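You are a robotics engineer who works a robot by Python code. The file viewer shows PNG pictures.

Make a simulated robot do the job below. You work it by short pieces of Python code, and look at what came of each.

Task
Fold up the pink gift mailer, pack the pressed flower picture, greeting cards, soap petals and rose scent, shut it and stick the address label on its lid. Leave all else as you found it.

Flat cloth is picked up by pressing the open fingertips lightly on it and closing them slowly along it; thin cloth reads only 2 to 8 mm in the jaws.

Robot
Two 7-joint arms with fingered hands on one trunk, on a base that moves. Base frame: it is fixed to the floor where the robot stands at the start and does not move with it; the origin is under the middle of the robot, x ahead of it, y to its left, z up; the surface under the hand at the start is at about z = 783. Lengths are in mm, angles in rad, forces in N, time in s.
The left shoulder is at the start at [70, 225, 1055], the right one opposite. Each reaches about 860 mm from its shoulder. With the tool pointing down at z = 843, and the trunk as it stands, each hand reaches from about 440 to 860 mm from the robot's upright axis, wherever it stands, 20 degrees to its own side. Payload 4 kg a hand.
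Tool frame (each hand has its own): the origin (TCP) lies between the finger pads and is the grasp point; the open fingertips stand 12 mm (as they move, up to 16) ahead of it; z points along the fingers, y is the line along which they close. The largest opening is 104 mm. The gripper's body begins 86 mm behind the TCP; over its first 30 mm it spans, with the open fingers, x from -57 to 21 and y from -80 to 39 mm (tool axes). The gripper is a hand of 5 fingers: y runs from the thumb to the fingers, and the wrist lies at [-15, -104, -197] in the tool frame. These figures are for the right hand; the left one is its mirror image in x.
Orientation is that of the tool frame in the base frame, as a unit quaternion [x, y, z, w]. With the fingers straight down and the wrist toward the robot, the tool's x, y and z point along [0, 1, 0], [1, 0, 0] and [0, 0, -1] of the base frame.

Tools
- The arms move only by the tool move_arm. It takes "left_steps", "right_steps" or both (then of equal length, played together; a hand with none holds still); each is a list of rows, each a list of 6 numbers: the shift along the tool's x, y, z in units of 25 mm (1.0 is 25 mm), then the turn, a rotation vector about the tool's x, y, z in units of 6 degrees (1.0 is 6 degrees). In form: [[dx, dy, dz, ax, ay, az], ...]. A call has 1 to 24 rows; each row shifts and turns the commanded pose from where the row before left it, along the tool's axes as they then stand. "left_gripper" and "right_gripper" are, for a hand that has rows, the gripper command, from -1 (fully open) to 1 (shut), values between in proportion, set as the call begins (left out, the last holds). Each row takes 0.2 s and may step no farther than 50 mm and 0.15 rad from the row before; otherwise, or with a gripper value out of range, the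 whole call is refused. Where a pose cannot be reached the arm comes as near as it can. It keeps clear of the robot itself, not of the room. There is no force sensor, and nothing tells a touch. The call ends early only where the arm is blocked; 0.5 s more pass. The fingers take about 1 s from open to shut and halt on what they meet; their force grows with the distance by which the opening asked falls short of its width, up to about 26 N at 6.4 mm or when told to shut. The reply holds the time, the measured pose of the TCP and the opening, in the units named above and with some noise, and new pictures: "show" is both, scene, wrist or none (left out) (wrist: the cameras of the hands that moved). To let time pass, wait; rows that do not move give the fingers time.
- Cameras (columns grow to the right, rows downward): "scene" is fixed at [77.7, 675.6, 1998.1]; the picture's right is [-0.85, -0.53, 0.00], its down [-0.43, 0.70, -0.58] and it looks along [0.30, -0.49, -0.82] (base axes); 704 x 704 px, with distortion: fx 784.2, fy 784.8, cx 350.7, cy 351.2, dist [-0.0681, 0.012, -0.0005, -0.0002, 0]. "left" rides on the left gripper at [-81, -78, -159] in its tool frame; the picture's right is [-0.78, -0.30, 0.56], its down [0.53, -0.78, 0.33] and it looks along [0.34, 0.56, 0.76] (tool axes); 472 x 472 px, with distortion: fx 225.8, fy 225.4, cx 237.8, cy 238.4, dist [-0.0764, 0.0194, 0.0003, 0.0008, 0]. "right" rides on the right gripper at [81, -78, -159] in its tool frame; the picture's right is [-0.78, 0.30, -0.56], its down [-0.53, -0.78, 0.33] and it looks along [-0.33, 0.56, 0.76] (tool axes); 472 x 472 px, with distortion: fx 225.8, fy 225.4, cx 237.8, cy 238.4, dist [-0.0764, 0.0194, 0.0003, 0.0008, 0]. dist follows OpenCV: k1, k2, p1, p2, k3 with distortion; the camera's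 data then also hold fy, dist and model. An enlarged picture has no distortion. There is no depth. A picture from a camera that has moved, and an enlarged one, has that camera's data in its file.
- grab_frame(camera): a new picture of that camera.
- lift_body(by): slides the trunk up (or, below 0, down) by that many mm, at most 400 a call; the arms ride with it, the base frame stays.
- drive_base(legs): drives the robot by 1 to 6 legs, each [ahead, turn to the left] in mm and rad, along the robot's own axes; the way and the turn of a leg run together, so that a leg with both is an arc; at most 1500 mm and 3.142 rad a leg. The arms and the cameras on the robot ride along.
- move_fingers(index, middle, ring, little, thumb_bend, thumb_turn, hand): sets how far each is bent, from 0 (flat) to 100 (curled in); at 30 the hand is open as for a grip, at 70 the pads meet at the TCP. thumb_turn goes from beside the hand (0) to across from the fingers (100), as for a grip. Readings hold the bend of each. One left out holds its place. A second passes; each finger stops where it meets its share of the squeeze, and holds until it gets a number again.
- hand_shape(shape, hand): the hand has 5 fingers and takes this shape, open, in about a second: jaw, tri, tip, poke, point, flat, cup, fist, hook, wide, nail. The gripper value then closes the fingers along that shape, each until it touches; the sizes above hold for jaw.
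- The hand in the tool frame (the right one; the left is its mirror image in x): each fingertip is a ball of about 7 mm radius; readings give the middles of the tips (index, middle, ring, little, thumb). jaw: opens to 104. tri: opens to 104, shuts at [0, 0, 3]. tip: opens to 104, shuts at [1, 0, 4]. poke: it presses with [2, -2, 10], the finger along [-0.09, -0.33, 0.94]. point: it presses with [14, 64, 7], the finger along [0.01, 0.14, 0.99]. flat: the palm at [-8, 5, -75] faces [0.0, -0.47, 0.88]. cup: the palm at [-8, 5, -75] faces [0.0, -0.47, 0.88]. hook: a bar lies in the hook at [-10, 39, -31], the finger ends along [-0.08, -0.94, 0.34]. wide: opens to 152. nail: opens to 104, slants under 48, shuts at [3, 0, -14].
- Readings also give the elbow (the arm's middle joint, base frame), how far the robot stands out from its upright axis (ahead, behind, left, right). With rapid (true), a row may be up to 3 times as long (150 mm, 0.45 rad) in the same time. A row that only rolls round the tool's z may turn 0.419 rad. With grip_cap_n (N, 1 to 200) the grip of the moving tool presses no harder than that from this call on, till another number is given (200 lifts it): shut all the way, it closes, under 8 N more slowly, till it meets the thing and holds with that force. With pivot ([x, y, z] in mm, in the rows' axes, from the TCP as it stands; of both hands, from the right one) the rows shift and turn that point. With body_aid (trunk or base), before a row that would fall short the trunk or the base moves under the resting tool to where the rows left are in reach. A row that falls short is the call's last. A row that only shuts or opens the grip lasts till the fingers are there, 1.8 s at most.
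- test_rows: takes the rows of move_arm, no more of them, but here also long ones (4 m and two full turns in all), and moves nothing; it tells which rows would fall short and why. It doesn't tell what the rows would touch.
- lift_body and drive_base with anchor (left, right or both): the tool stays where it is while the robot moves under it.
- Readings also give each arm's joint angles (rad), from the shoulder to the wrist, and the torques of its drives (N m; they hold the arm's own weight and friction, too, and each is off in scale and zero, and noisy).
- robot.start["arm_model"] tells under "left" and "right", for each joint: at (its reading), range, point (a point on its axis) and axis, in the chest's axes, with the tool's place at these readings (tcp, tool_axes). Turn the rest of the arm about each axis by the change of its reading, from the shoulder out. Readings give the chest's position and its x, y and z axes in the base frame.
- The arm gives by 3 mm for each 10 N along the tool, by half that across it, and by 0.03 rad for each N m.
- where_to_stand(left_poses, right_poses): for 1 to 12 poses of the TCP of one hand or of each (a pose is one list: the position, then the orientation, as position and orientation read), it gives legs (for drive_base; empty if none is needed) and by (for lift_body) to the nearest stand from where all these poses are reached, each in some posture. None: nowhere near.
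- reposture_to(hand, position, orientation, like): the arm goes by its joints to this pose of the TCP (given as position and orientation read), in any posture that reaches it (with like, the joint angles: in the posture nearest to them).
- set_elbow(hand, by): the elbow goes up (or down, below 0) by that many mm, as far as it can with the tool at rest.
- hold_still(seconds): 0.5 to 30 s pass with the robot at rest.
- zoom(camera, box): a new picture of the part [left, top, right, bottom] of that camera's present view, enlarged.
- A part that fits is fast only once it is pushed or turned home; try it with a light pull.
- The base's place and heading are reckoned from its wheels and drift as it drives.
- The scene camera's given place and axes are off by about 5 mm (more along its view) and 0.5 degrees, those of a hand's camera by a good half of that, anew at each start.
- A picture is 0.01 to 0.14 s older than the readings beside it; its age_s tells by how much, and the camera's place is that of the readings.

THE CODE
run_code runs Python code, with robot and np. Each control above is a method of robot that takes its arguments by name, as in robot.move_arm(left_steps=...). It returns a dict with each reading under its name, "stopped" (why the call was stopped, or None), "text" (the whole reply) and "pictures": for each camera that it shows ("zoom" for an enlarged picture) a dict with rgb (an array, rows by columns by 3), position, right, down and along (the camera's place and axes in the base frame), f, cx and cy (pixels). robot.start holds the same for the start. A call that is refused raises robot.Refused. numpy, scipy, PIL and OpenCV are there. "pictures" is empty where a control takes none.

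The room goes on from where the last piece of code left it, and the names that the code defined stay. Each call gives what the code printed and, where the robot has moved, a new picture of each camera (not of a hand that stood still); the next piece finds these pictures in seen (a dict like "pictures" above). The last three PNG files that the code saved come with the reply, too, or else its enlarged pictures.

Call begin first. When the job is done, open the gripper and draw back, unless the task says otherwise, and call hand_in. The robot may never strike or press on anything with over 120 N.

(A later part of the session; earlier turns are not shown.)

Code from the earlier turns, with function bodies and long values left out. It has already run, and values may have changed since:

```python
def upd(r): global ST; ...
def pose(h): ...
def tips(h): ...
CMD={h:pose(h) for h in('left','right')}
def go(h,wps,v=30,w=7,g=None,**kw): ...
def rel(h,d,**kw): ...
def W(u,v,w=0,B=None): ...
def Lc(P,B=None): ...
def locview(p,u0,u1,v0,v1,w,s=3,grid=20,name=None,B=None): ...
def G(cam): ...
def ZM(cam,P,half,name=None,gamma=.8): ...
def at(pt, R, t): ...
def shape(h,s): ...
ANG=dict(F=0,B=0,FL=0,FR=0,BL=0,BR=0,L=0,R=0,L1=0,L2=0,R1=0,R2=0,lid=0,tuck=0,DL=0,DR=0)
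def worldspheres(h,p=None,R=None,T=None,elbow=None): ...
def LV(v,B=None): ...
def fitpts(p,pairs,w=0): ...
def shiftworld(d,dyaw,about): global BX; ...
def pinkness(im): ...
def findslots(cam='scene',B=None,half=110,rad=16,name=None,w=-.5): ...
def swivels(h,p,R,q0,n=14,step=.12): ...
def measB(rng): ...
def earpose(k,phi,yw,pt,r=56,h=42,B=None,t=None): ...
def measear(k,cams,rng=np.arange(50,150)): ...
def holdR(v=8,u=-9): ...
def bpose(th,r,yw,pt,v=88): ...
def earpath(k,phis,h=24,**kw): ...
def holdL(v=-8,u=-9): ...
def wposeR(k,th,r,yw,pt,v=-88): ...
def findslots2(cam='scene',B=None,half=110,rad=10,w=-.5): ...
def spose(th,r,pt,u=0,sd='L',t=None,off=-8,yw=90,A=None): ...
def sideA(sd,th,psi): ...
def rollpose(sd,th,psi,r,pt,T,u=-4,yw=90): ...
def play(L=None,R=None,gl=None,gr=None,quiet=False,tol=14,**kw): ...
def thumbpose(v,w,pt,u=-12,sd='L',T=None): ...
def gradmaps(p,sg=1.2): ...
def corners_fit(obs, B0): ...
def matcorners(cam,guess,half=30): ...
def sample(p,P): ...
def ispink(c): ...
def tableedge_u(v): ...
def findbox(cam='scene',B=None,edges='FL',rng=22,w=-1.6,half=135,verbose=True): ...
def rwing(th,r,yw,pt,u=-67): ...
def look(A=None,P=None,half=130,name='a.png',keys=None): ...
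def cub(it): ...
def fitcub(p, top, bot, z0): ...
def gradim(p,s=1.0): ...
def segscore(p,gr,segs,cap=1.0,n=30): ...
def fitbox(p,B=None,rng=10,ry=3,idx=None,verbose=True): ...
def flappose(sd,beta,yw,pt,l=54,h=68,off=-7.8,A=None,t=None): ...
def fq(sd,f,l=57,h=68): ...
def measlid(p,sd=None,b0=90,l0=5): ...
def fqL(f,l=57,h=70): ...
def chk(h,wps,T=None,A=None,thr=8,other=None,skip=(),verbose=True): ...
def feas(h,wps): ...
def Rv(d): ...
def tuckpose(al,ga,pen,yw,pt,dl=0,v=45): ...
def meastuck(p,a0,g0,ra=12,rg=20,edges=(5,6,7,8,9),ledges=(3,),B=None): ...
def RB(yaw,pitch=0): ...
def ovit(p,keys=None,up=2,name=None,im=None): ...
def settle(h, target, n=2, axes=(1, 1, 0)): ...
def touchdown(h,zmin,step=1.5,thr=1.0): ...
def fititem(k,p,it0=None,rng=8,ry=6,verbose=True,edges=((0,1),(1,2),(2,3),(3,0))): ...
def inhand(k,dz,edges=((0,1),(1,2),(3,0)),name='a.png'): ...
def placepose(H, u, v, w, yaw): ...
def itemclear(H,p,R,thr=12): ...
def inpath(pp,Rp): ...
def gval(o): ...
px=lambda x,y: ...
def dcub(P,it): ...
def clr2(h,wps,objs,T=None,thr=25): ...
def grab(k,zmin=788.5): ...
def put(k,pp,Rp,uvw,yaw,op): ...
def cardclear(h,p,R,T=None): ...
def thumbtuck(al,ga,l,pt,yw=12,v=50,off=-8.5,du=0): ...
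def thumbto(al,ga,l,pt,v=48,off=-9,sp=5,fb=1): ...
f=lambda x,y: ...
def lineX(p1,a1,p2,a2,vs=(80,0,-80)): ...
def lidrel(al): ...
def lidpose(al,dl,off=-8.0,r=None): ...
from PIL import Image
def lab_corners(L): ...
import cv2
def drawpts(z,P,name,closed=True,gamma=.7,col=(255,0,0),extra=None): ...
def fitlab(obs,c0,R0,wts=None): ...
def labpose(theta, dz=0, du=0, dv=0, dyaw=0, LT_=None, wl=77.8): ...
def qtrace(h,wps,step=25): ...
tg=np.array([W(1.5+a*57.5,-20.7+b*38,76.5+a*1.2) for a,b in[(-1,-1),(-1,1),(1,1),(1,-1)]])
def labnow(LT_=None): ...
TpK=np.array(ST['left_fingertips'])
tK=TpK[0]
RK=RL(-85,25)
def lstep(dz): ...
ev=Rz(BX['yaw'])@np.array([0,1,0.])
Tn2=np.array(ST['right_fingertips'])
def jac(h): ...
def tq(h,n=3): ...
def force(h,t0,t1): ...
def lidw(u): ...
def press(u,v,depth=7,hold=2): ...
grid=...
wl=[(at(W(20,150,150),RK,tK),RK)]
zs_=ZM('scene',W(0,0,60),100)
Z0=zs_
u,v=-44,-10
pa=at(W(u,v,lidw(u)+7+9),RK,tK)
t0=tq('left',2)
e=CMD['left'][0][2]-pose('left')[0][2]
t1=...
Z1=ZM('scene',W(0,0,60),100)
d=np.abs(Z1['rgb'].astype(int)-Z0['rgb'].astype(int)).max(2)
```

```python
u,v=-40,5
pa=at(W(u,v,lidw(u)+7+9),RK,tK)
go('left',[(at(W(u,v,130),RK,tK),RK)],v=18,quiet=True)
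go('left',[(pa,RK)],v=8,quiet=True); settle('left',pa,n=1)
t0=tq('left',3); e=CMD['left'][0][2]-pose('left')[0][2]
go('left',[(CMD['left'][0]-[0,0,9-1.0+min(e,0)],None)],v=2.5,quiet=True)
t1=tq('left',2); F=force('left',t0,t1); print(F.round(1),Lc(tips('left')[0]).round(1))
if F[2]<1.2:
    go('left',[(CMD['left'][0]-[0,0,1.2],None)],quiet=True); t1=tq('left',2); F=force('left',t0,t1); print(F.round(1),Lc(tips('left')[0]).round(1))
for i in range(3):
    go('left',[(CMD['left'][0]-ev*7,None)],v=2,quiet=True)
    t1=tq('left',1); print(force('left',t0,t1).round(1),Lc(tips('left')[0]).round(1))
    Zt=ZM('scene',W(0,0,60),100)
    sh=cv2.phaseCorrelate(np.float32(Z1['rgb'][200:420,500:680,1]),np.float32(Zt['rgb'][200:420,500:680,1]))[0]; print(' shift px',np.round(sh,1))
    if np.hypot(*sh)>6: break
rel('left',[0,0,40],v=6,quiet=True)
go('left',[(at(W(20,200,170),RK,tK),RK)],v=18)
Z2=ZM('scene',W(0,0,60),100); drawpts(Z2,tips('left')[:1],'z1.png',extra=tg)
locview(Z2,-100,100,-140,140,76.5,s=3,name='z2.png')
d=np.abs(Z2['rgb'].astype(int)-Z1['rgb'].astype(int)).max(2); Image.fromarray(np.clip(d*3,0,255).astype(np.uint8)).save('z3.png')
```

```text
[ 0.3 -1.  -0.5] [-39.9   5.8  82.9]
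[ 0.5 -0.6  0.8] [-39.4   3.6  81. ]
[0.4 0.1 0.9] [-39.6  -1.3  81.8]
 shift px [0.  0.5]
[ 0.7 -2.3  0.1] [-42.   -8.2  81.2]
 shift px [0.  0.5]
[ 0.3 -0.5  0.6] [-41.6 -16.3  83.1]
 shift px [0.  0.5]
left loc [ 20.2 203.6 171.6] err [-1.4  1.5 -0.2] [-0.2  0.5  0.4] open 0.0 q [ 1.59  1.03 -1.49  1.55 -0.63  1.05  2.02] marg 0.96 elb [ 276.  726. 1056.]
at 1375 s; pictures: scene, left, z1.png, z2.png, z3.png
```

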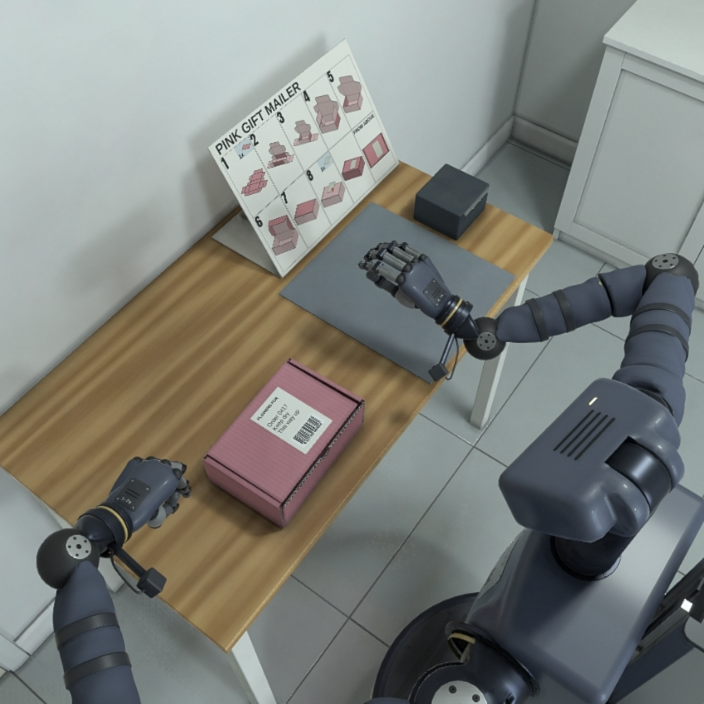

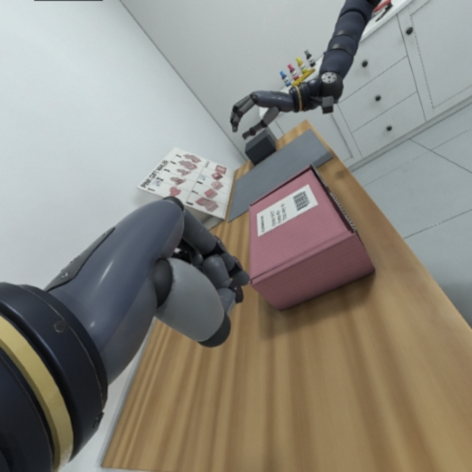

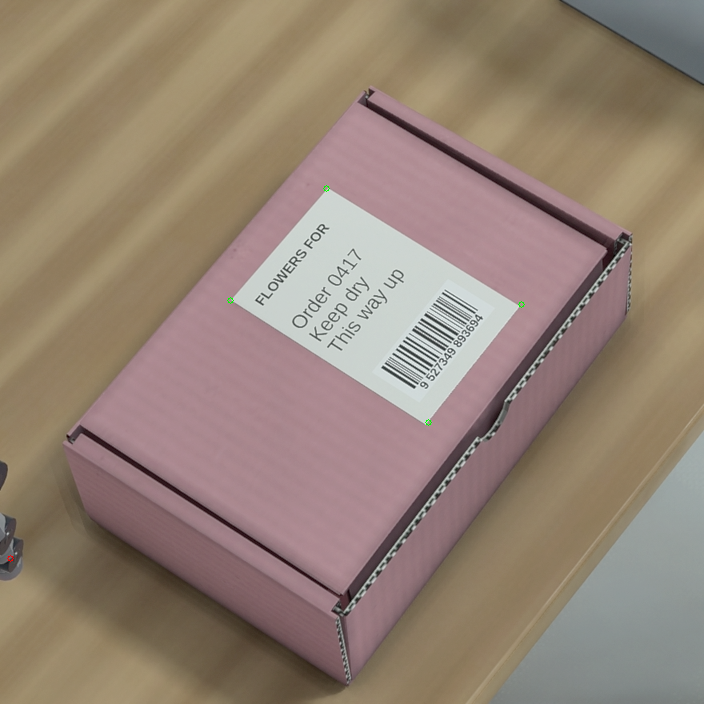

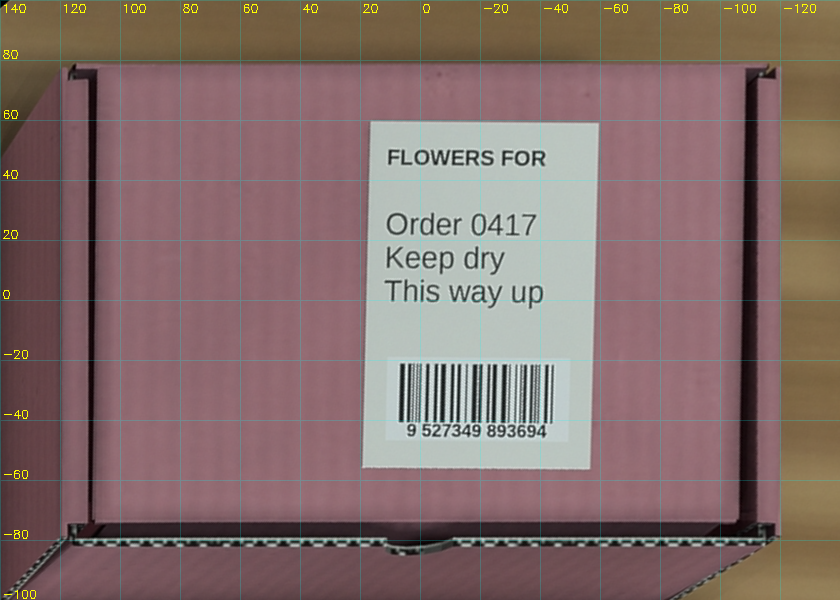

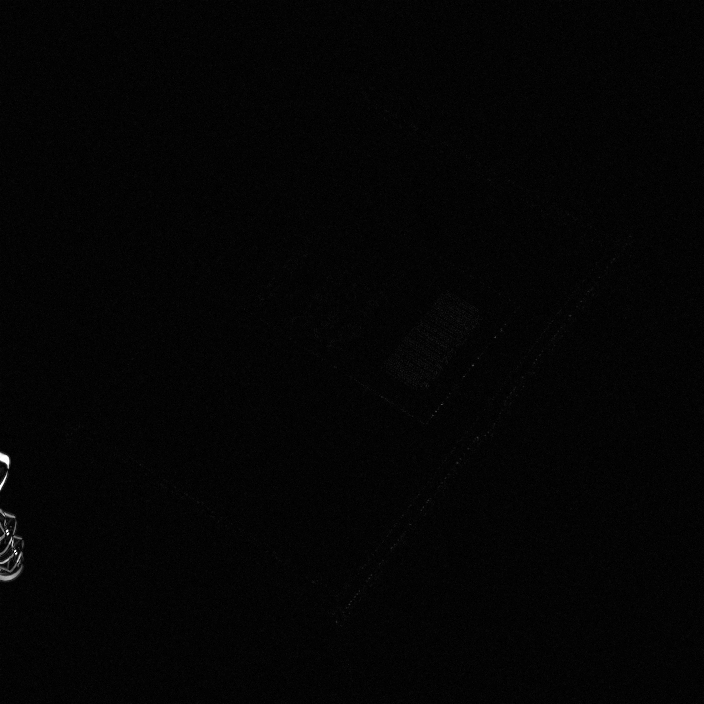

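```python
wl=[(at(W(-10,320,230),RK,tK),RK)]
print(feas('left',wl)); go('left',wl,v=20)
shape('left','jaw'); go('left',[(None,None)]*3,g=-1,grip_cap_n=200)
wr=[(np.array([490,-260,1010.]),RB(-5,70))]
print(feas('right',wr)); chk('right',wr,T=Tn2,A=ANG,thr=40)
go('right',wr,v=18)
shape('right','jaw'); go('right',[(None,None)]*3,g=-1,grip_cap_n=200)
upd(robot.hold_still(seconds=8))
p=G('scene')
s0=robot.start['pictures']['scene']['rgb']
Image.fromarray(np.hstack([s0,p['rgb']])).save('z1.png')
d=np.abs(p['rgb'].astype(int)-s0.astype(int)).max(2); Image.fromarray(np.clip(d*3,0,255).astype(np.uint8)).save('z2.png')
Z3=ZM('scene',W(0,0,60),100,'z3.png')
print('box/label change since before the wait:',np.abs(Z3['rgb'][80:690,60:640].astype(int)-Z2['rgb'][80:690,60:640].astype(int)).mean().round(2))
```

```text
(True, 'every row is in reach')
left loc [ -9.9 322.5 231. ] err [-1.5  0.4 -0.8] [-0.3  0.3  0.1] open 0.0 q [ 1.69  1.22 -1.44  1.44 -0.56  1.37  1.97] marg 0.64 elb [ 224.  761. 1075.]
left loc [ -9.9 322.  231.7] err [-1.6 -0.1 -0.1] [-0.1  0.3  0.1] open 97.1 q [ 1.69  1.22 -1.44  1.44 -0.56  1.37  1.97] marg 0.63 elb [ 224.  761. 1075.]
(True, 'every row is in reach')
right n 15 margin 0.35 ikerr 0.0 q_end [ 1.26  1.7  -1.54  2.01  2.01  0.64 -0.53] {}
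right loc [  -8.2 -447.3  225.3] err [-2.6 -1.5 -2.7] [ 0.2 -0.1 -0.1] open 16.7 q [ 1.21  1.7  -1.5   2.01  2.    0.66 -0.51] marg 0.5 elb [ -27. -304. 1062.]
right loc [  -7.4 -447.2  225.9] err [-1.8 -1.5 -2.1] [ 0.2 -0.2 -0.4] open 100.0 q [ 1.21  1.7  -1.5   2.01  2.    0.66 -0.52] marg 0.5 elb [ -26. -304. 1066.]
box/label change since before the wait: 1.82
at 1393 s; pictures: scene, right, left, z1.png, z2.png, z3.png
```

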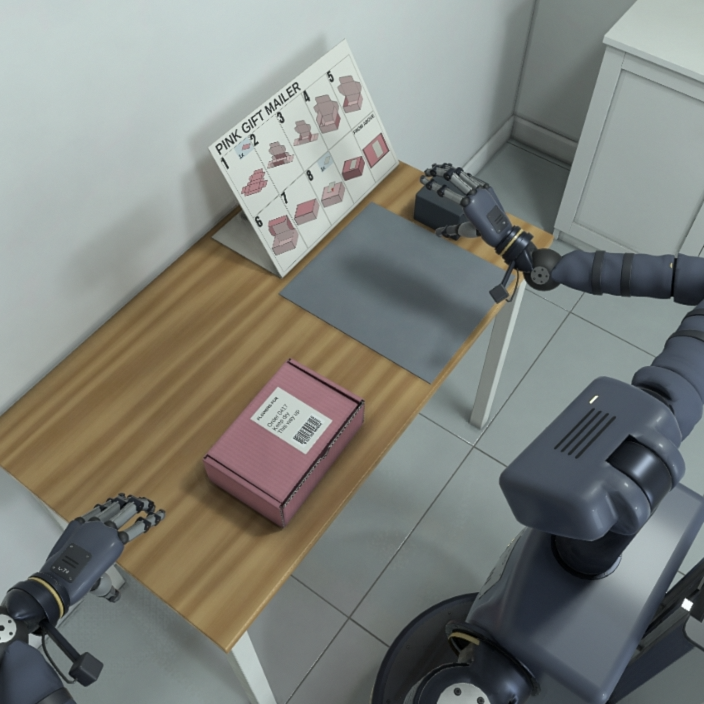

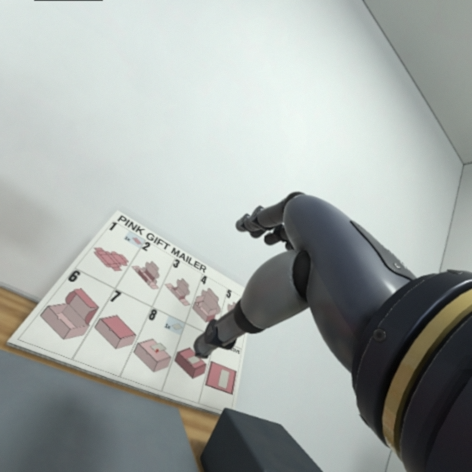

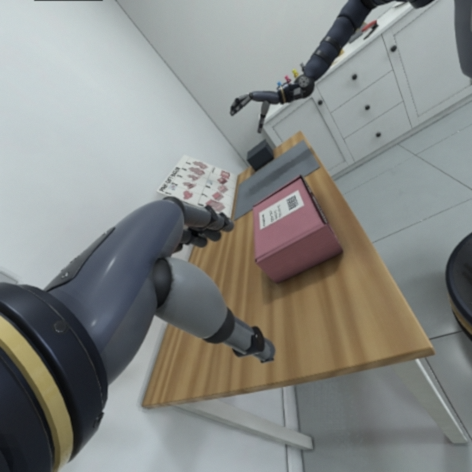

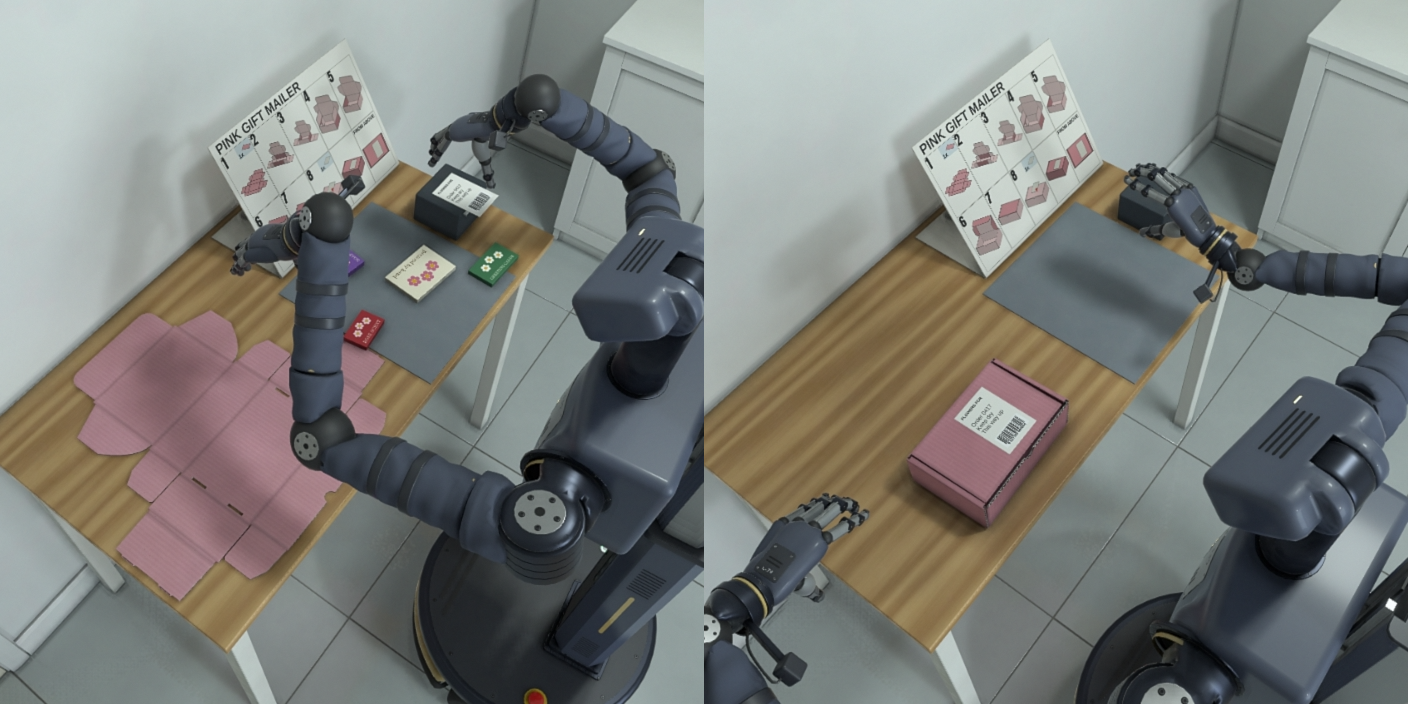

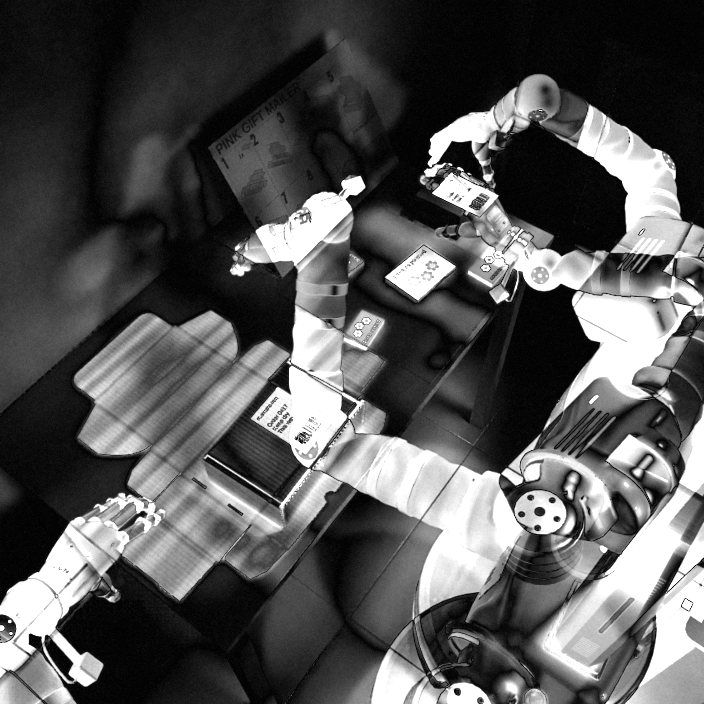

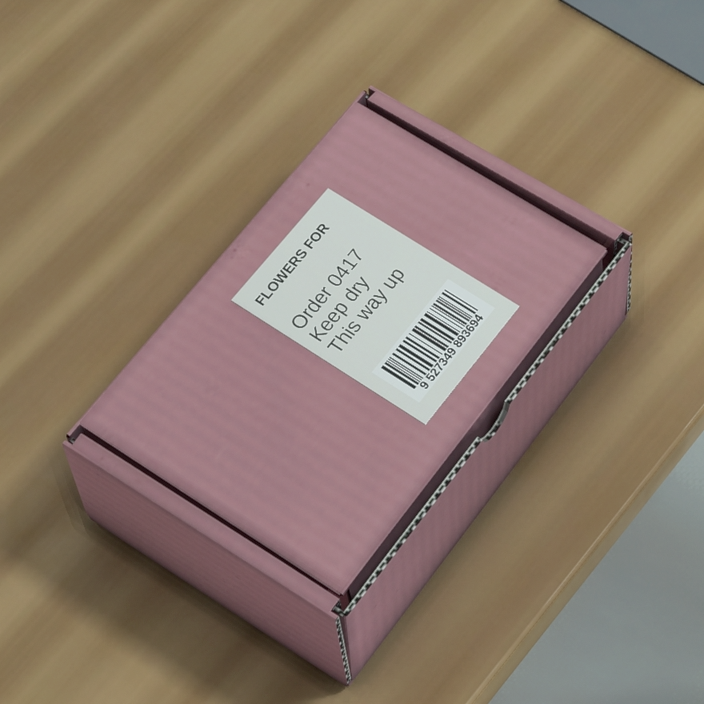

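Request:
hand_in()

```text
Handed in.
```

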